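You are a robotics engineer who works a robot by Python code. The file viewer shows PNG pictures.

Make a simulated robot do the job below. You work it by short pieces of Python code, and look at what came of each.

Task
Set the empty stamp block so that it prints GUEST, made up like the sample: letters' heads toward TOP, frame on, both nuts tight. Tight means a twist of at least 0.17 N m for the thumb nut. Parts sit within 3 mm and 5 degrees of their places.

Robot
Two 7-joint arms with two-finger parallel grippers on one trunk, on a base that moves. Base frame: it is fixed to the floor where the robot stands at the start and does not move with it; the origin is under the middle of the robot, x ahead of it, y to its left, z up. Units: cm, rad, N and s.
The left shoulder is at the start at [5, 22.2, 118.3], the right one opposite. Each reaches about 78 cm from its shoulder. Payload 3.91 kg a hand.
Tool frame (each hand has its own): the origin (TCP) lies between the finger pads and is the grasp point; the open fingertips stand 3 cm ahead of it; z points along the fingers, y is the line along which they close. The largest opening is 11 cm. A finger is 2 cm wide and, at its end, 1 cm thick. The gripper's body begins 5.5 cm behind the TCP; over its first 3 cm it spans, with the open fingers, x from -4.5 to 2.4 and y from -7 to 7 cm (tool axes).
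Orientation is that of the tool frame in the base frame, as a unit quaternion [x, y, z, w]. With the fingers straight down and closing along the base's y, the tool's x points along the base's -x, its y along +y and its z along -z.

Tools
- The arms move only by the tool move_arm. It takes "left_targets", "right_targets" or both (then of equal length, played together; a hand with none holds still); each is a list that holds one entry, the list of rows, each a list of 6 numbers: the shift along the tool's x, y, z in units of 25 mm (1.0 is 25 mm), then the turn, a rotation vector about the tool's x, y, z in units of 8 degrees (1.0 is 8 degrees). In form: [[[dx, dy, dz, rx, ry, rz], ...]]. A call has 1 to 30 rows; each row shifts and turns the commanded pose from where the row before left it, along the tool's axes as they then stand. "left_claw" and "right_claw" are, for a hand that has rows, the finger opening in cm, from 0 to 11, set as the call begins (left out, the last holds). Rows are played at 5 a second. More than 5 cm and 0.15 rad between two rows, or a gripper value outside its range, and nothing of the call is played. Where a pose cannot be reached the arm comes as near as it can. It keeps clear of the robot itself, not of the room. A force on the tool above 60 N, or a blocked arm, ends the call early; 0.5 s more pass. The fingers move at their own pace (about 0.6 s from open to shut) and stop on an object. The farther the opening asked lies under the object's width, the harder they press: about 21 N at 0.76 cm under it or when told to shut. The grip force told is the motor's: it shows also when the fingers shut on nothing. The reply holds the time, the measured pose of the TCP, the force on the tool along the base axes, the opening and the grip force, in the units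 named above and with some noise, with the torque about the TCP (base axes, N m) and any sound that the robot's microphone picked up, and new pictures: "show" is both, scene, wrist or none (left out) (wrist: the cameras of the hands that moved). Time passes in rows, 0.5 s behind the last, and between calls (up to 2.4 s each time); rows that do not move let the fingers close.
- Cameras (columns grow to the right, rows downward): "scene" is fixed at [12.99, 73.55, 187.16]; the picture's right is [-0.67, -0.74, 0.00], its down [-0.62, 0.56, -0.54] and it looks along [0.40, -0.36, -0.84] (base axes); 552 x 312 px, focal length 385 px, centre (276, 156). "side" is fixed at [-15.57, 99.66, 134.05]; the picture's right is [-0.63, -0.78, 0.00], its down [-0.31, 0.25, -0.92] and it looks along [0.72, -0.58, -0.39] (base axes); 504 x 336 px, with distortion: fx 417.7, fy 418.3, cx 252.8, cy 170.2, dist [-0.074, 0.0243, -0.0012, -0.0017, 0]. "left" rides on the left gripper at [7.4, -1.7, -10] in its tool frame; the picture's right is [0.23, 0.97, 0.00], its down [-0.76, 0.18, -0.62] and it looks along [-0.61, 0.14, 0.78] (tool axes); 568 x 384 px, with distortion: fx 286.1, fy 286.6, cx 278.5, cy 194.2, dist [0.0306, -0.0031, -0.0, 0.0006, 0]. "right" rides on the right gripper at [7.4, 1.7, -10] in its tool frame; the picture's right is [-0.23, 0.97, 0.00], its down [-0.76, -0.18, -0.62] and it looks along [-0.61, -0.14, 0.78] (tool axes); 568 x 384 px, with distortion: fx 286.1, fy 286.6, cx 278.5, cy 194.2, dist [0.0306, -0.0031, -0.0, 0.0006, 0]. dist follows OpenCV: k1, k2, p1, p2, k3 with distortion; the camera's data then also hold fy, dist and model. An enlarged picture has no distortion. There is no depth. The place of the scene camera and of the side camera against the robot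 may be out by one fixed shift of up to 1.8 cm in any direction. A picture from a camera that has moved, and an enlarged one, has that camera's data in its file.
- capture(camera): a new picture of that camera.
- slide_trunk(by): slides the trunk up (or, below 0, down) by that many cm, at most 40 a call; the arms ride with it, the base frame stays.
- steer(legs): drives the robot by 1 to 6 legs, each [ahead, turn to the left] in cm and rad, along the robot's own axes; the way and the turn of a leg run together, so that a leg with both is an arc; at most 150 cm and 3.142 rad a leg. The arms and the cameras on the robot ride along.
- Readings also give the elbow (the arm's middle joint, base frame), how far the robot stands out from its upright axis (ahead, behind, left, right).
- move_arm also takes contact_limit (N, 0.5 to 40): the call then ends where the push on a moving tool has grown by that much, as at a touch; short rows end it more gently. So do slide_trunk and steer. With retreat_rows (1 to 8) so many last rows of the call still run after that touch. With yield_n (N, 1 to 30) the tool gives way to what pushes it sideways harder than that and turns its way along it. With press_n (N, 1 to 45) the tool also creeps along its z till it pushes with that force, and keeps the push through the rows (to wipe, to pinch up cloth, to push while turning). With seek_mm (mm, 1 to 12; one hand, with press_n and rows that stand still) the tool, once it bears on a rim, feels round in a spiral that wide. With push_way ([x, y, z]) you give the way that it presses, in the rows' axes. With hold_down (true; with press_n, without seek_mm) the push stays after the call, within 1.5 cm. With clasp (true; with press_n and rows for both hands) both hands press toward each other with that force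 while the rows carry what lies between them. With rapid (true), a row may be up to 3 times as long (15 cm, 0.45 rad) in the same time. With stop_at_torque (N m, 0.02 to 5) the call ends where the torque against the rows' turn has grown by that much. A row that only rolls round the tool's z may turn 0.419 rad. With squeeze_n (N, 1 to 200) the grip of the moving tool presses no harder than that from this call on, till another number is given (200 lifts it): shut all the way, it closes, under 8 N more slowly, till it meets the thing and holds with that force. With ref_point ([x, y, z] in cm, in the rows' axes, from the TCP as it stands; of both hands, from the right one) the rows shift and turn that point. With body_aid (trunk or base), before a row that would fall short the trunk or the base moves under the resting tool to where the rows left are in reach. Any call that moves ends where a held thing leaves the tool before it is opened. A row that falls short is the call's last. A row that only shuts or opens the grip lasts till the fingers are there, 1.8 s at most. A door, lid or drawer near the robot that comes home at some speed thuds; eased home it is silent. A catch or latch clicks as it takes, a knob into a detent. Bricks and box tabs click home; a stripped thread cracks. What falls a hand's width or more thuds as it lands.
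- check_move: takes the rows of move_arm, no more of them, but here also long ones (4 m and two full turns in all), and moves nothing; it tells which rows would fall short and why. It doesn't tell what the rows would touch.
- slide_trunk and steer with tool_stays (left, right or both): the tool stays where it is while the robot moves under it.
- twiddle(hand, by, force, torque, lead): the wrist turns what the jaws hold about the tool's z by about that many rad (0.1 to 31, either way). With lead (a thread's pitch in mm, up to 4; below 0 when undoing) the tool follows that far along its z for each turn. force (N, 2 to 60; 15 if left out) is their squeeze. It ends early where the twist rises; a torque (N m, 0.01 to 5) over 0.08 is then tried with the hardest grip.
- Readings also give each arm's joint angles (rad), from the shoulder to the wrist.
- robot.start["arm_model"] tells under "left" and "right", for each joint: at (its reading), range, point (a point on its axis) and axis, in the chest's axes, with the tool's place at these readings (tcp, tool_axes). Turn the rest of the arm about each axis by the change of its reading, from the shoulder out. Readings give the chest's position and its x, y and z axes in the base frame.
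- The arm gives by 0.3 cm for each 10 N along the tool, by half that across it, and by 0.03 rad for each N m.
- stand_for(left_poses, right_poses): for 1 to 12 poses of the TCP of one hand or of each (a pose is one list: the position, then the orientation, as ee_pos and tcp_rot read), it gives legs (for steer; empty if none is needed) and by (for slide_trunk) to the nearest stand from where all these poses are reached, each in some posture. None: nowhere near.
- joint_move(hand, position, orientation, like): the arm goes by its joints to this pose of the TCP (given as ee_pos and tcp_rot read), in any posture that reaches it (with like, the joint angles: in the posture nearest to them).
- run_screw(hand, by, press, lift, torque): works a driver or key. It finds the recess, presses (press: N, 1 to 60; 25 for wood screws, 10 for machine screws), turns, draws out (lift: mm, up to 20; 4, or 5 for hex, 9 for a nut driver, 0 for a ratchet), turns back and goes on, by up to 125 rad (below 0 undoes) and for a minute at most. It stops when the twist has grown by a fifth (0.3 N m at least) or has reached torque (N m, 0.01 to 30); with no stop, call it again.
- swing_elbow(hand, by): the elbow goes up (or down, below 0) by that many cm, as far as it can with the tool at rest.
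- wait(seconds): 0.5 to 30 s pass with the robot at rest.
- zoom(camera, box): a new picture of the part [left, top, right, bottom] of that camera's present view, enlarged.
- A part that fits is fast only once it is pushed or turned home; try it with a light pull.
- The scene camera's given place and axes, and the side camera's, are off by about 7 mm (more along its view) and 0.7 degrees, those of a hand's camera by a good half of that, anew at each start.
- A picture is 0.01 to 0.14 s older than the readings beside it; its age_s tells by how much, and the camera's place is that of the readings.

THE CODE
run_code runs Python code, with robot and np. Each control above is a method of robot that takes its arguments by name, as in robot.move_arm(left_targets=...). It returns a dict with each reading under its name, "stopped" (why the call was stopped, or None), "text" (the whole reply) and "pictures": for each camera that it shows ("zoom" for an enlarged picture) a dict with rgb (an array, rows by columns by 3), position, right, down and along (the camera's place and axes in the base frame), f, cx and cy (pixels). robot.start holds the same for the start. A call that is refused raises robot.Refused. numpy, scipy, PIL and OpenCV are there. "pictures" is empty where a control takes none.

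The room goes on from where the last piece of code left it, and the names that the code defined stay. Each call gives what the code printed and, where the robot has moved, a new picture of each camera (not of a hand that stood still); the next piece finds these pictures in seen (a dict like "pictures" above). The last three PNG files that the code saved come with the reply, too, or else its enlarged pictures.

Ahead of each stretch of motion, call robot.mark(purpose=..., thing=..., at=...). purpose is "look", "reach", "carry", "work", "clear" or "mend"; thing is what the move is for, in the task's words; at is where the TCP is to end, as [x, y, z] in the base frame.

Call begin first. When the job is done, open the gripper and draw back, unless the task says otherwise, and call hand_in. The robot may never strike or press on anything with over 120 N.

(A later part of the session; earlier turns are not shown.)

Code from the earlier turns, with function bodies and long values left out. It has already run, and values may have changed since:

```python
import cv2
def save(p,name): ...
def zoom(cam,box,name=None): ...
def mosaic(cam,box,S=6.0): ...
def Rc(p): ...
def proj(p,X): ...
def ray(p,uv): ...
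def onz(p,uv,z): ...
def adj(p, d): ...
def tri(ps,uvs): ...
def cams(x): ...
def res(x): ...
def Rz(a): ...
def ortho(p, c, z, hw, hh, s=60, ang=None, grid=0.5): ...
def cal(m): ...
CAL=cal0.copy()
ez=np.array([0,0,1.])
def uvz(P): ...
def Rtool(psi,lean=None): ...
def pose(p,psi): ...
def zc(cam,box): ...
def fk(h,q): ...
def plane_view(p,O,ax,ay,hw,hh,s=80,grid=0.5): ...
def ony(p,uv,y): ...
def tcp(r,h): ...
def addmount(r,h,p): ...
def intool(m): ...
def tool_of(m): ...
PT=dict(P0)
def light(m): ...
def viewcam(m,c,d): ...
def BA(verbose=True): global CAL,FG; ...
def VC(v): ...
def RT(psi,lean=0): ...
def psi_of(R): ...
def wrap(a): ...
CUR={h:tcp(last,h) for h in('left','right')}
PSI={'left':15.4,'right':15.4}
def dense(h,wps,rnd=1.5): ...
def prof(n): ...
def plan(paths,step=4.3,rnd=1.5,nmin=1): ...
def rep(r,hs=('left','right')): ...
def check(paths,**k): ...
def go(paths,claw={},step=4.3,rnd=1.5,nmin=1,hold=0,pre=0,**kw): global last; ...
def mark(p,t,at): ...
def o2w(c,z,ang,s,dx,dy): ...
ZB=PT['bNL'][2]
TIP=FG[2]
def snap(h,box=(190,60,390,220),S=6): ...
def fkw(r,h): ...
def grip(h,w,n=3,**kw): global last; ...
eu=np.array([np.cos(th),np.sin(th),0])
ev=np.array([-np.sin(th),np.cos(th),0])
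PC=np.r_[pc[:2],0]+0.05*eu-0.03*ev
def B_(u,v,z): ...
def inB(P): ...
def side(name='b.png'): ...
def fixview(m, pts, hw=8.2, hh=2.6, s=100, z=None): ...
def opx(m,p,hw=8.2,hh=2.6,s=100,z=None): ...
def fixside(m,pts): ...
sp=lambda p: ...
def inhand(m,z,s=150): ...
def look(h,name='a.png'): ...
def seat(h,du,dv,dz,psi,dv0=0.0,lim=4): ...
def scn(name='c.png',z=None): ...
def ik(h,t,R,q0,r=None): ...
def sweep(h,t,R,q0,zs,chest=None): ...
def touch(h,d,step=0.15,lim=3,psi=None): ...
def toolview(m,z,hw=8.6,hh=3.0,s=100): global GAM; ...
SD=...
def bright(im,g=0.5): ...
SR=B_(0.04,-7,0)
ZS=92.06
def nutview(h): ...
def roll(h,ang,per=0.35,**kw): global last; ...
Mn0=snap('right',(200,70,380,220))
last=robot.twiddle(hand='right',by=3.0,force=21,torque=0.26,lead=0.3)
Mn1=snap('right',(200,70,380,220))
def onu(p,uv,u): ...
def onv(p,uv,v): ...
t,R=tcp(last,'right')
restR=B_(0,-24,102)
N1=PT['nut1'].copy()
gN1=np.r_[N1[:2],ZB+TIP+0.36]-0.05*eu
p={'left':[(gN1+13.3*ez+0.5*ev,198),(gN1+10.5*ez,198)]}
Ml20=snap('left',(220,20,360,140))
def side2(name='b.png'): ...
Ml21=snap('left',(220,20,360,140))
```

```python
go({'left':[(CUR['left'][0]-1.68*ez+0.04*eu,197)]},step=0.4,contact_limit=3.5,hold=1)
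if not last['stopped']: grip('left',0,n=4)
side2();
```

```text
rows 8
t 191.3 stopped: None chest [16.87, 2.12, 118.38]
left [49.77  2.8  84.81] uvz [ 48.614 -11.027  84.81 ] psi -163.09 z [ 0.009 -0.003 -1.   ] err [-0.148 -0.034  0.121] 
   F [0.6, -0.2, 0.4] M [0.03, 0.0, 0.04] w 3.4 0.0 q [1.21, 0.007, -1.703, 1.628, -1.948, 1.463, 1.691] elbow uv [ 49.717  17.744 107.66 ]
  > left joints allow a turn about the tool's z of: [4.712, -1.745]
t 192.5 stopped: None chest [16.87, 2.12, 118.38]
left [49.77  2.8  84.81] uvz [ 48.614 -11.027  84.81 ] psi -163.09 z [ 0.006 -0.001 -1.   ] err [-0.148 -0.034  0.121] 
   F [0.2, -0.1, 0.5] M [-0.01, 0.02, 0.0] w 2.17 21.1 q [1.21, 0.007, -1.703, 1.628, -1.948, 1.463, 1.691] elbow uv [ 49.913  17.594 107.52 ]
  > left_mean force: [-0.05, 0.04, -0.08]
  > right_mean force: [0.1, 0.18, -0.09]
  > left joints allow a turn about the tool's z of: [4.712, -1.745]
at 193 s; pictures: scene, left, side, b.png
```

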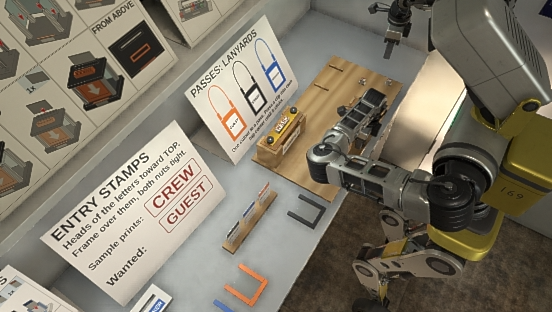

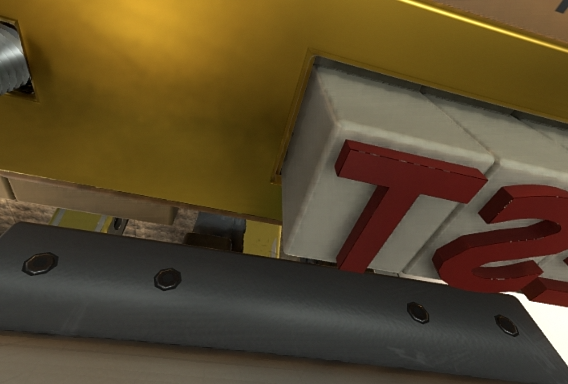

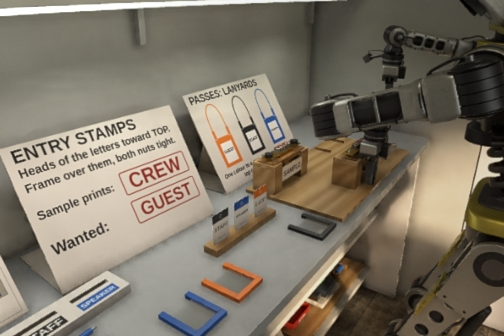

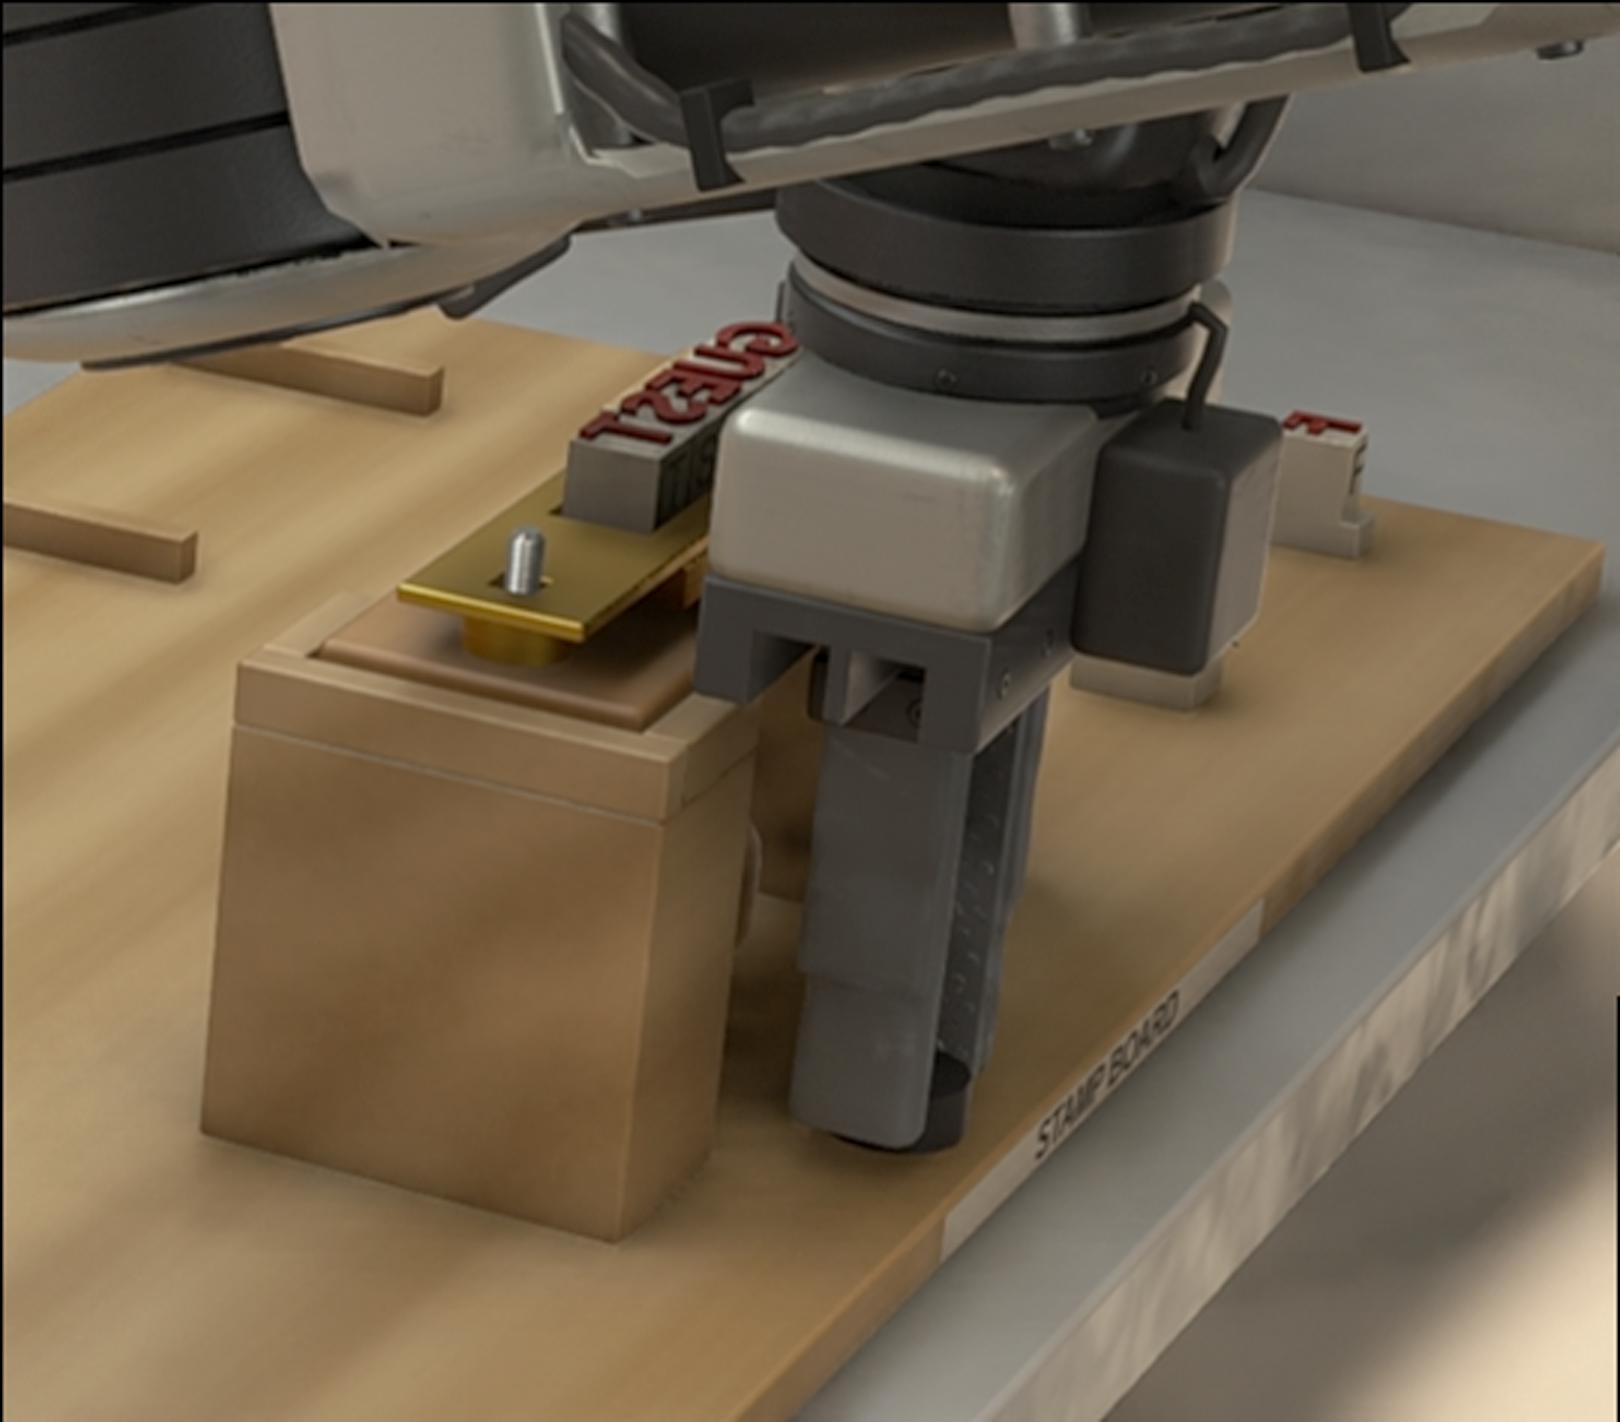

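```python
SL=B_(-0.04,6.98,0)
hN=SL+(ZS+3.45+2.7)*ez
t=CUR['left'][0].copy()
p={'left':[(t+11.5*ez,197),(hN-1.5*eu-1*ev,196),(hN,196)]}
mark('carry','thumb nut',SL+(ZS+2.95)*ez)
go(p,rnd=1.2,hold=3,step=2.8)
Ml22=snap('left',(190,40,420,220));print(uvz(tool_of(Ml22)[0]-CUR['left'][0]))
save(bright(np.hstack([toolview(Ml22,2.45,2,2,150),toolview(Ml22,3.45,2,2,150),toolview(Ml22,hN[2]-ZS,2,2,150)])),'a.png');side();
print(viewcam(intool(Ml22),CAL,None)['position'])
```

```text
rows 12
t 195.0 stopped: None chest [16.87, 2.12, 118.38]
left [54.06  8.58 98.13] uvz [54.331 -6.653 98.13 ] psi -164.02 z [ 0.006 -0.003 -1.   ] err [-0.09   0.043 -0.08 ] 
   F [0.4, -0.4, -0.9] M [0.03, -0.03, 0.03] w 2.17 20.9 q [1.431, 0.157, -1.461, 1.709, -1.702, 1.67, 1.546] elbow uv [ 51.713  22.31  114.47 ]
  > left_mean force: [-0.27, -0.15, -0.28]
  > right_mean force: [-0.04, 0.17, 0.16]
  > left joints allow a turn about the tool's z of: [4.538, -1.571]
[-0.2    0.069 -0.195]
[ 7.133 -1.585 -9.59 ]
at 195 s; pictures: scene, left, side, a.png, b.png
```

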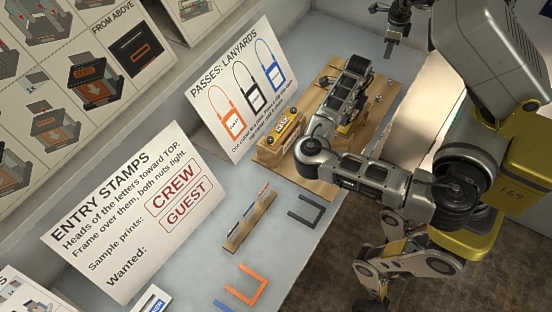

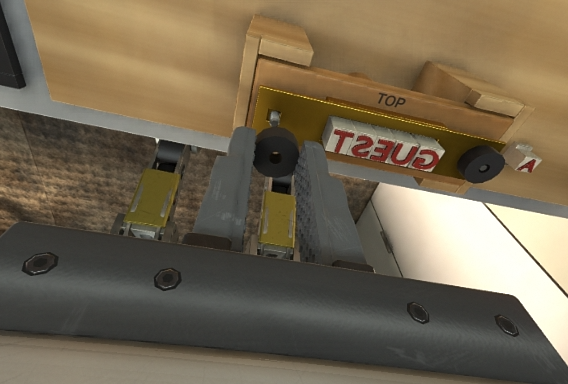

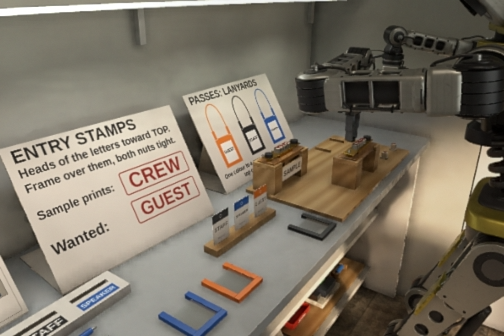

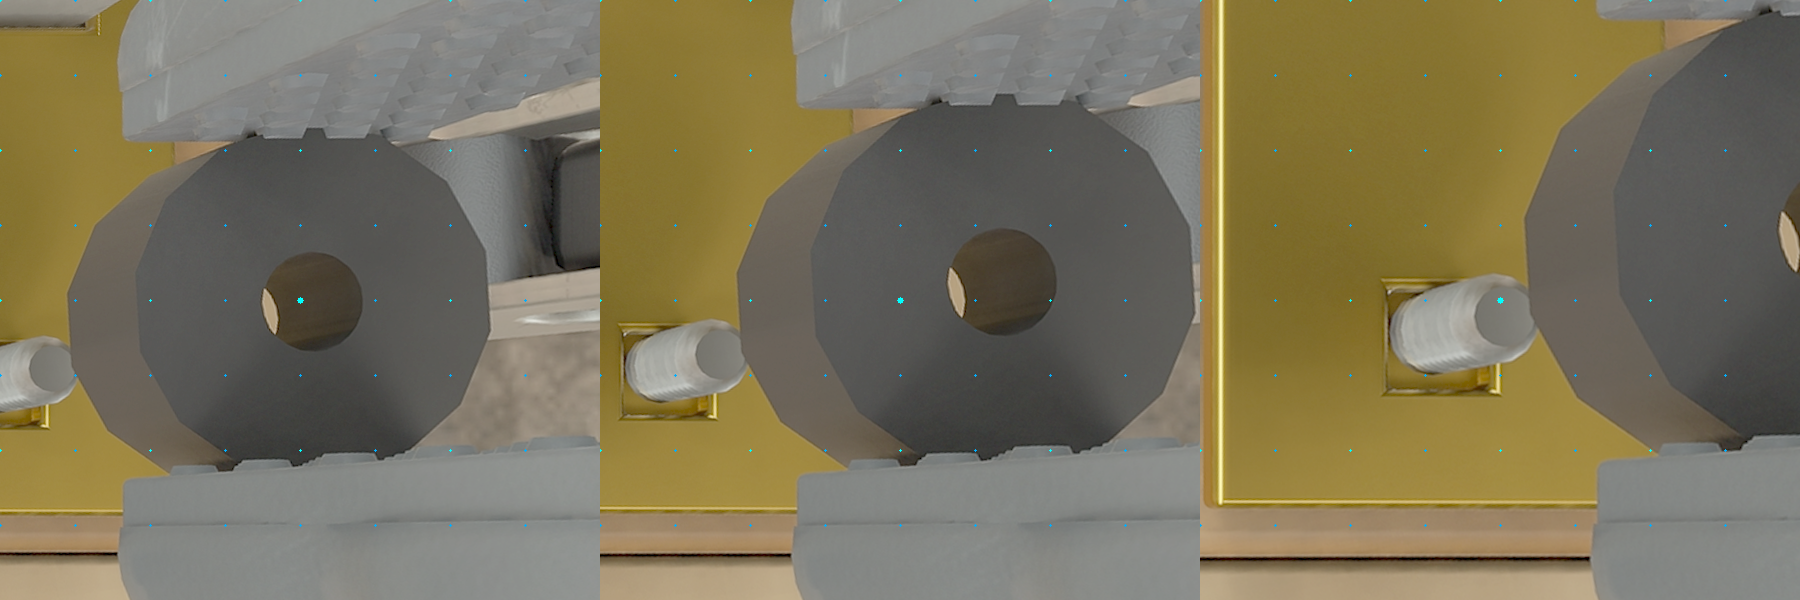

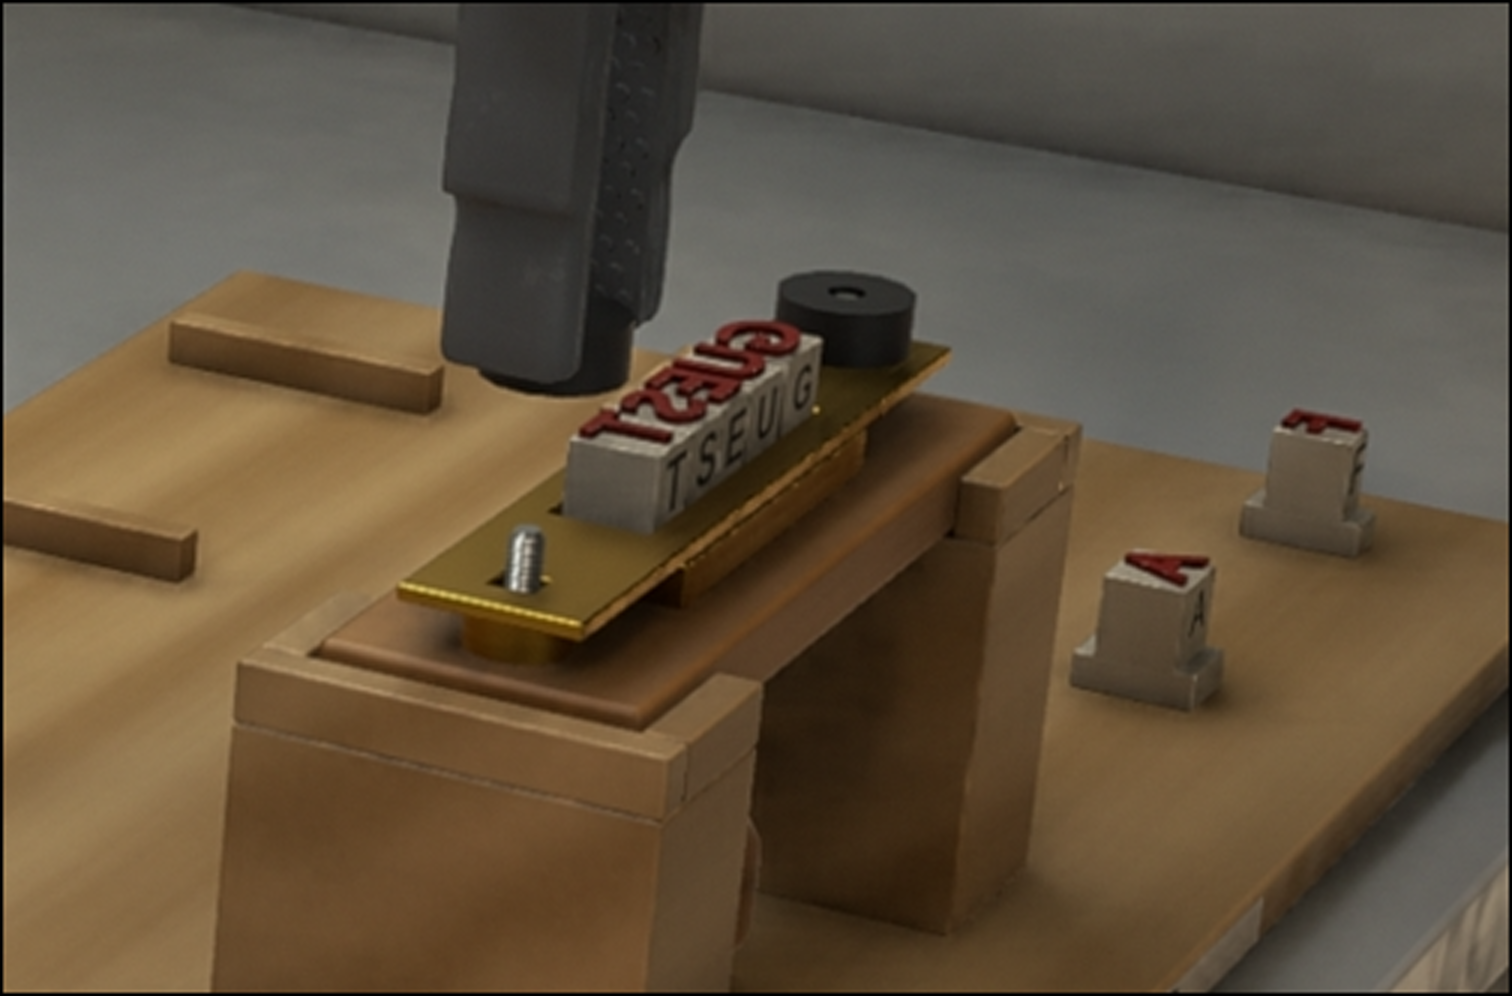

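```python
go({'left':[(CUR['left'][0]+0.10*ev+0.07*eu-2.4*ez,196)]},step=0.9,hold=3,contact_limit=4)
Ml23=snap('left',(190,40,420,220));print(uvz(tool_of(Ml23)[0]-CUR['left'][0]))
save(bright(np.hstack([ortho(cal(m),tool_of(m)[0],91.15,4.5,3,s=100) for m in(Ml22,Ml23)]),0.7),'a.png');side();
```

```text
rows 8
t 196.9 stopped: None chest [16.87, 2.12, 118.38]
left [54.22  8.73 95.69] uvz [54.526 -6.553 95.69 ] psi -164.02 z [ 0.006 -0.003 -1.   ] err [ 0.03   0.077 -0.12 ] 
   F [0.7, -0.1, -0.1] M [0.0, 0.0, 0.03] w 2.17 21.1 q [1.393, 0.162, -1.497, 1.698, -1.745, 1.63, 1.534] elbow uv [ 51.398  22.411 113.4  ]
  > left_mean force: [-0.18, 0.06, -0.37]
  > right_mean force: [-0.38, 0.13, -0.48]
  > left joints allow a turn about the tool's z of: [4.538, -1.571]
[-0.05   0.022 -0.09 ]
at 197 s; pictures: scene, left, side, a.png, b.png
```

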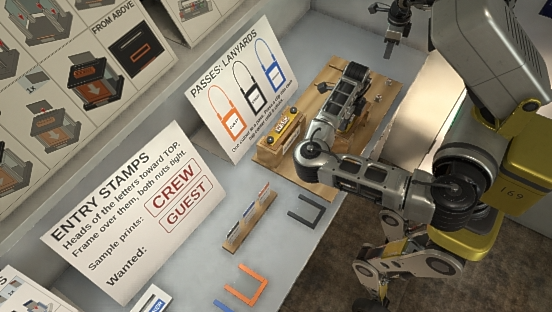

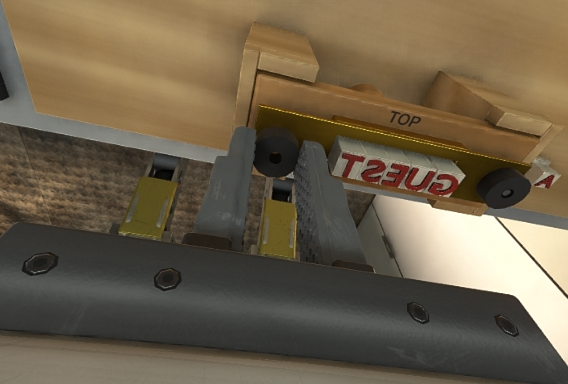

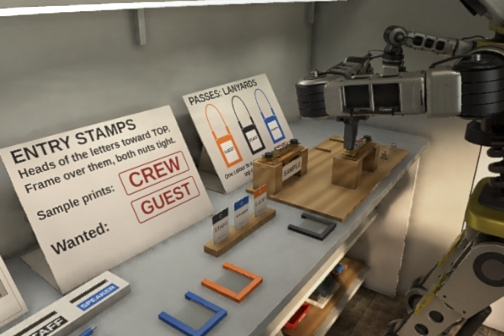

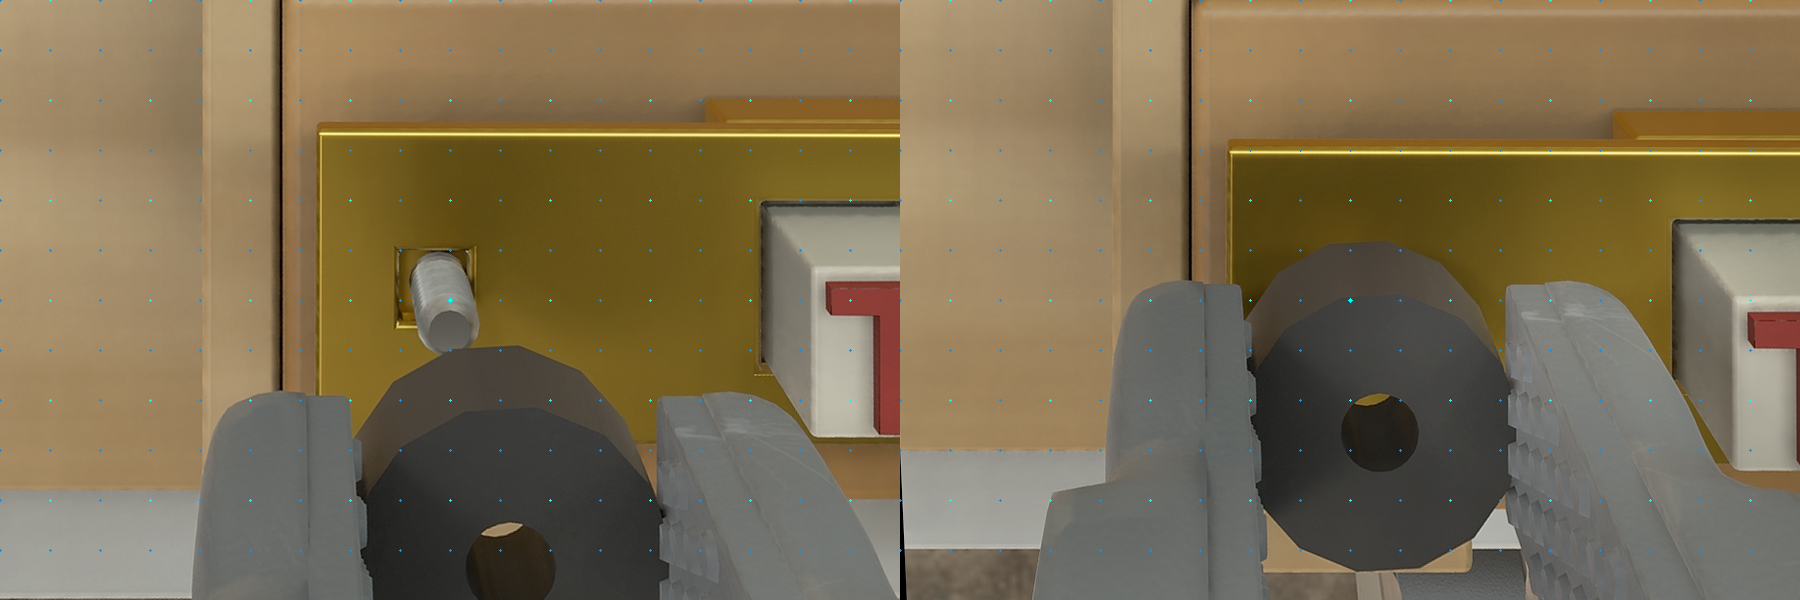

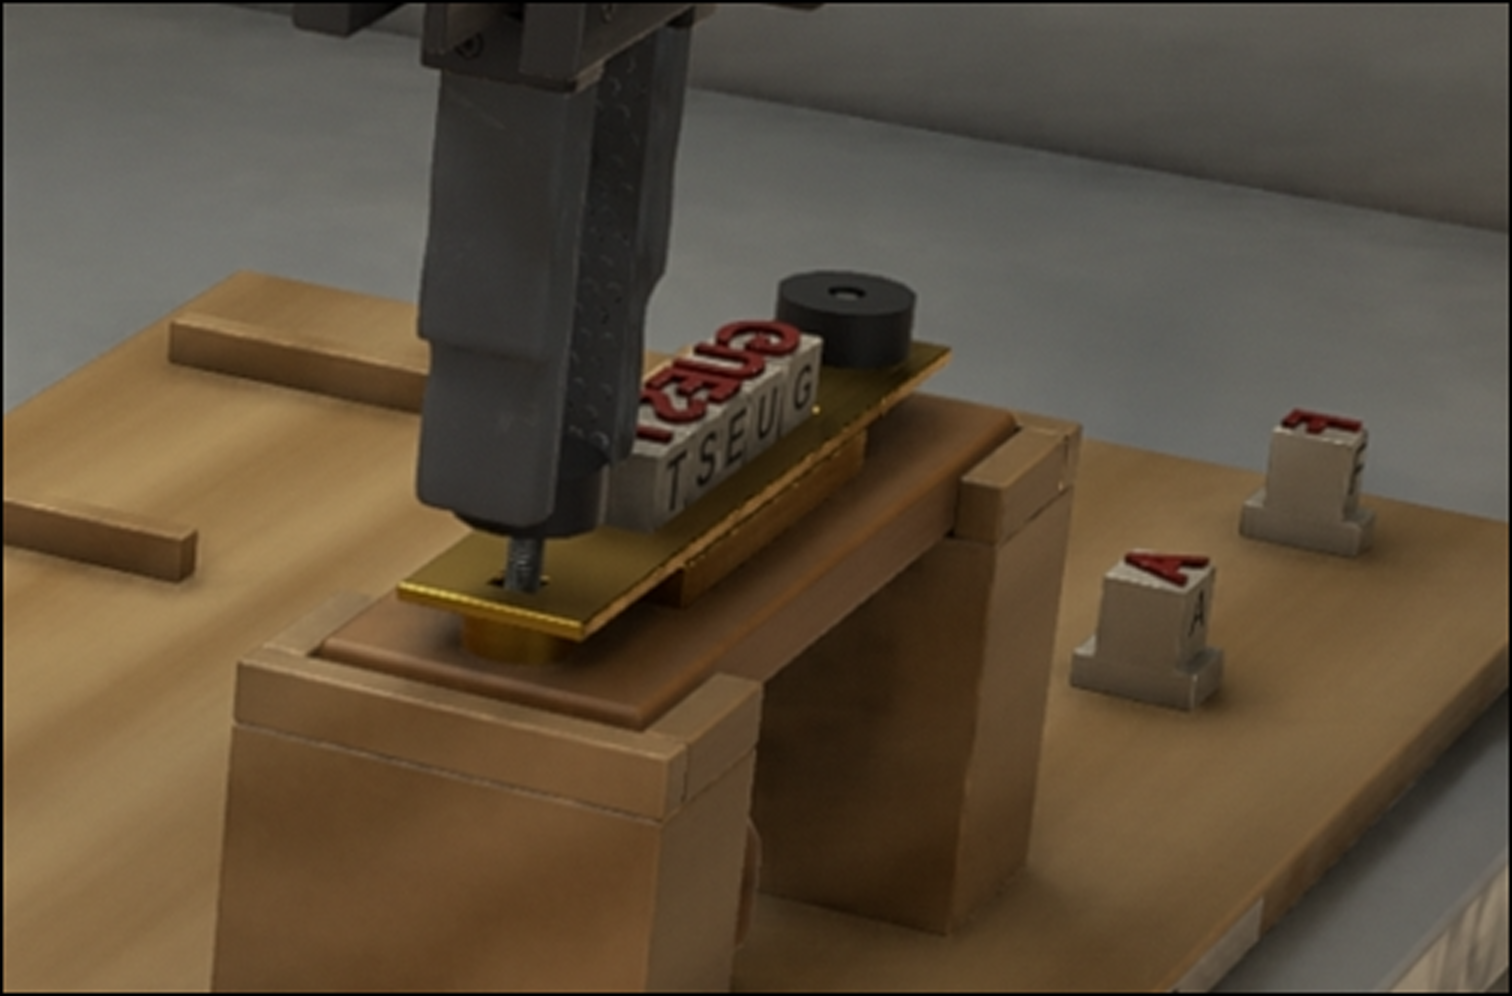

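```python
touch('left',-0.95*ez,step=0.13,lim=4)
nutview('left');side();
```

```text
rows 11
t 199.3 stopped: None chest [16.86, 2.12, 118.38]
left [54.16  8.81 94.92] uvz [54.49 -6.46 94.92] psi -164.13 z [ 0.006 -0.003 -1.   ] err [-0.03   0.157  0.06 ] 
   F [-0.2, 0.1, 3.0] M [0.01, 0.02, 0.0] w 2.16 21.3 q [1.381, 0.162, -1.508, 1.695, -1.759, 1.618, 1.531] elbow uv [ 51.419  22.301 112.7  ]
  > left joints allow a turn about the tool's z of: [4.538, -1.571]
went [-0.036  0.093 -0.77 ]
cam z 94.89012509476177 [ 0.003  7.171 94.89 ]
at 199 s; pictures: scene, left, side, a.png, b.png
```

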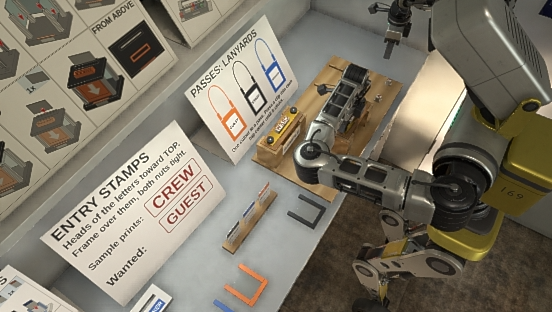

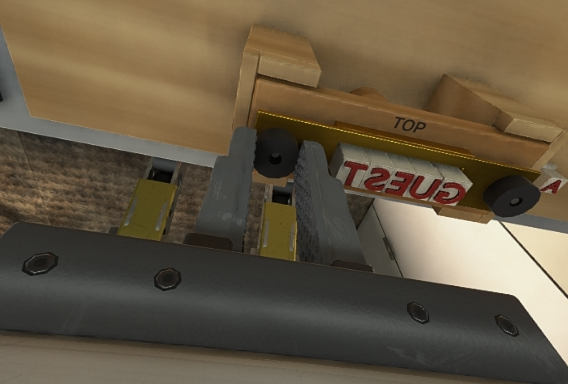

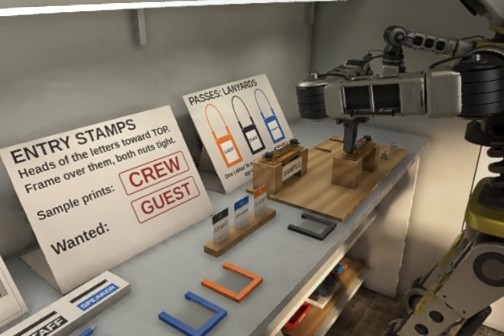

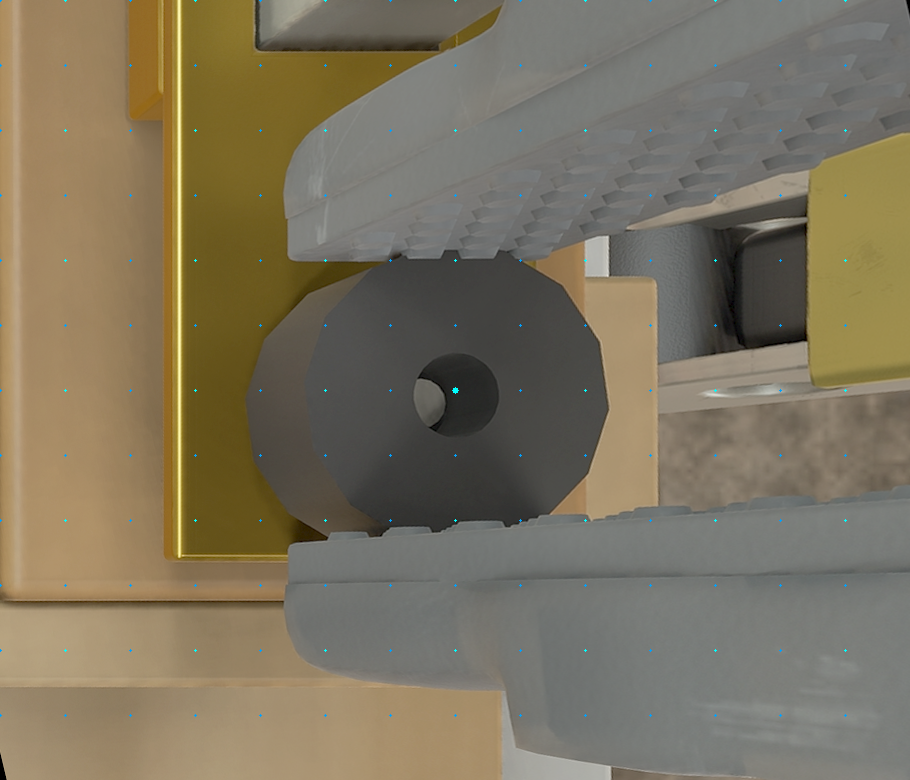

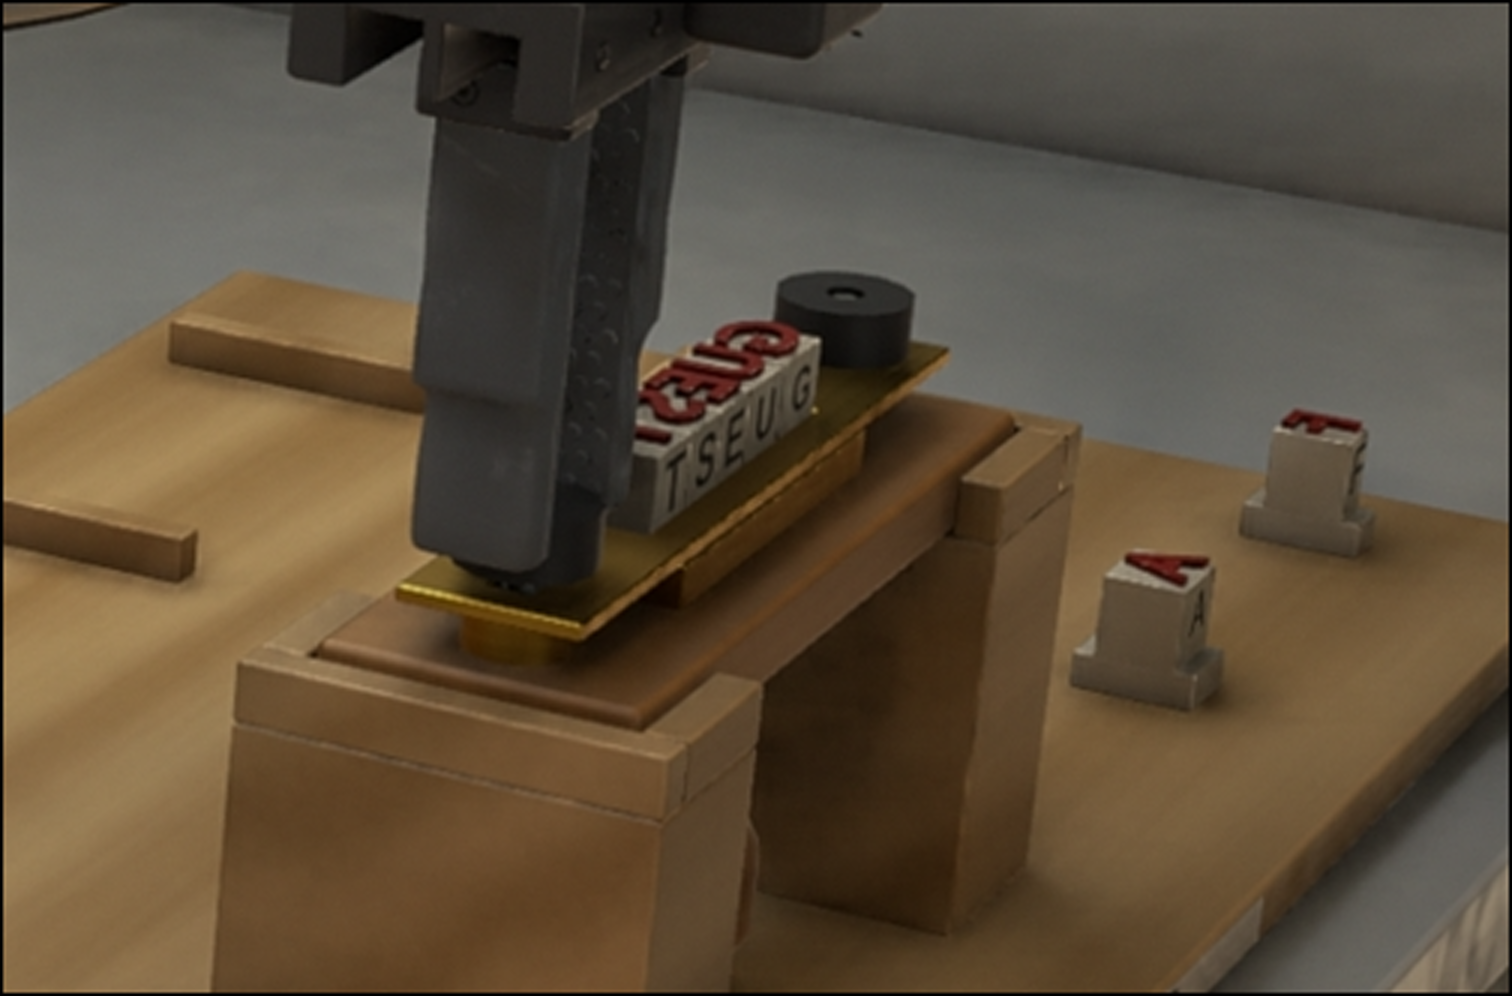

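```python
mark('work','thumb nut',SL+(91.15+3.2)*ez)
last=robot.twiddle(hand='left',by=30,force=15,torque=0.26,lead=1.3)
rep(last,['left'])
Mn2=nutview('left');side();
```

```text
t 261.1 stopped: the twist at the wrist rose to the torque asked for chest [16.87, 2.12, 118.38]
left [54.14  8.7  94.8 ] uvz [54.441 -6.56  94.8  ] psi 45.54 z [ 0.006 -0.008 -1.   ] err [-0.05   0.047 -0.06 ] 
   F [-0.1, -0.4, -0.6] M [-0.02, -0.02, -0.02] w 3.48 0.1 q [1.478, 0.166, -1.62, 1.695, -1.672, 1.508, -1.082] elbow uv [ 51.845  22.553 115.55 ]
  > left_mean force: [0.06, -0.27, 0.08]
  > right_mean force: [-0.21, -0.02, 0.14]
  > fingers rolled: 25.656
  > strokes: 11
cam z 94.72267641420221 [-0.037  7.104 94.723]
at 261 s; pictures: scene, left, side, a.png, b.png
```

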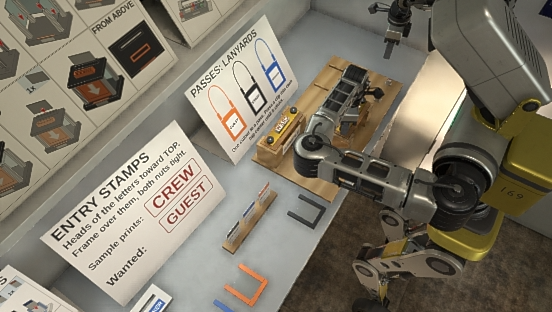

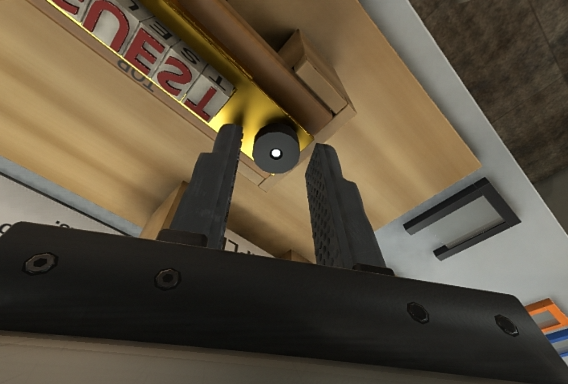

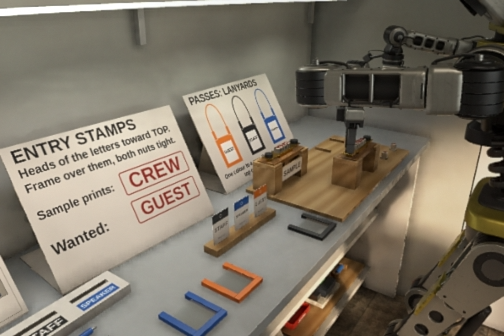

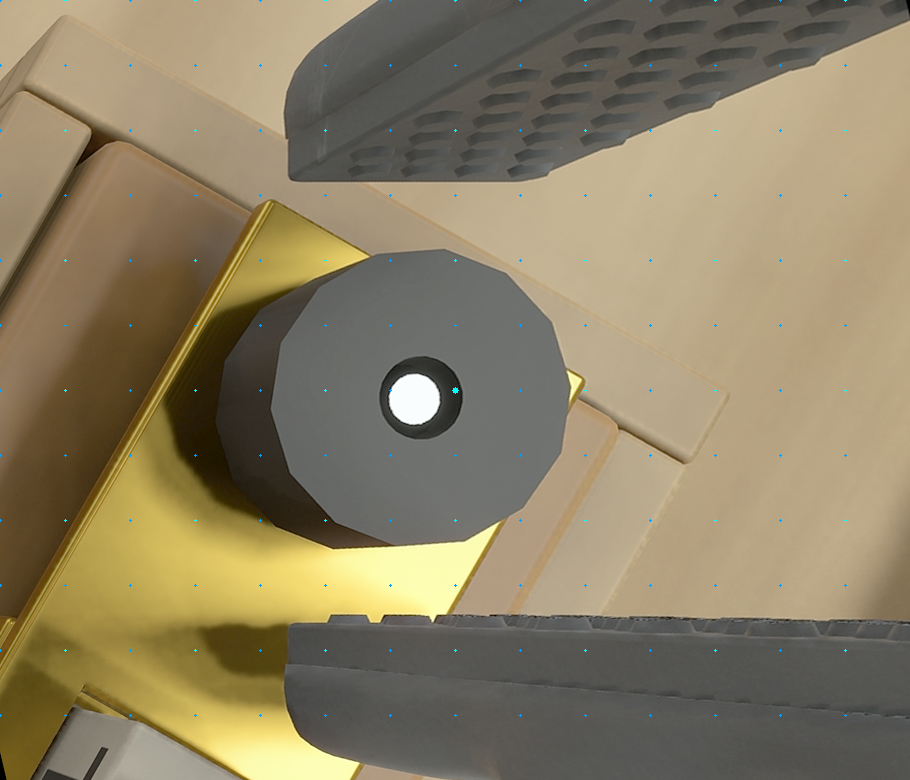

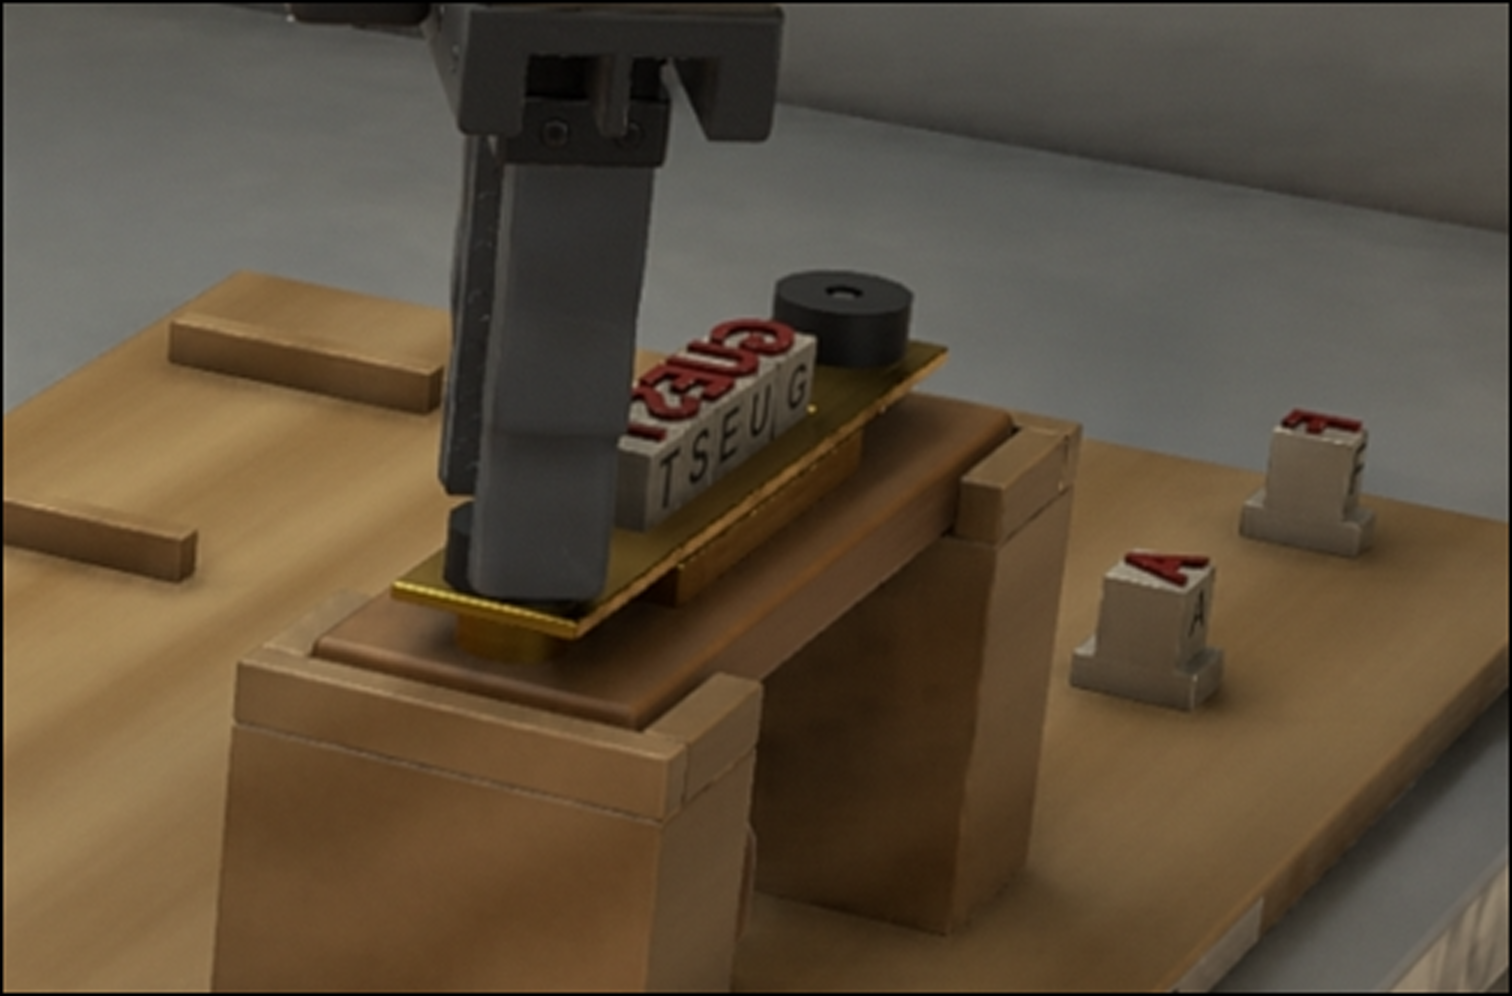

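```python
t,R=tcp(last,'left');PSI['left']=psi_of(R);CUR['left']=((t+tool_of(Mn2)[0])/2,RT(PSI['left']))
restL=B_(4,25,104)
mark('clear','thumb nut',restL)
go({'left':[(CUR['left'][0]+3.5*ez,PSI['left']),(restL,PSI['left'])]},rnd=1.0,step=3.5,claw={'left':3.6})
Mf=mosaic('side',[242,120,410,226]);save(cv2.resize(Mf['rgb'],None,fx=1.7,fy=1.7,interpolation=cv2.INTER_CUBIC),'a.png')
side();m=mosaic('scene',[305,85,402,155]);save(np.vstack([ortho(cal(m),PC,91.15,9.8,3.2,s=80),ortho(VC('sc'),(PT['snutL']+PT['snutR'])/2,91.15,9.8,3.2,s=80)]),'c.png')
```

```text
rows 9
t 263.4 stopped: None chest [16.88, 2.12, 118.38]
left [ 52.99  27.32 103.76] uvz [ 58.468  11.656 103.76 ] psi 45.54 z [ 0.006 -0.008 -1.   ] err [-0.077  0.347 -0.24 ] 
   F [-0.9, 0.4, 0.2] M [-0.01, -0.02, -0.04] w 3.48 0.0 q [1.611, 0.721, -1.471, 1.894, -1.501, 1.67, -1.436] elbow uv [ 45.966  37.534 119.71 ]
  > left joints allow a turn about the tool's z of: [1.571, -4.363]
at 263 s; pictures: scene, left, side, a.png, b.png, c.png
```

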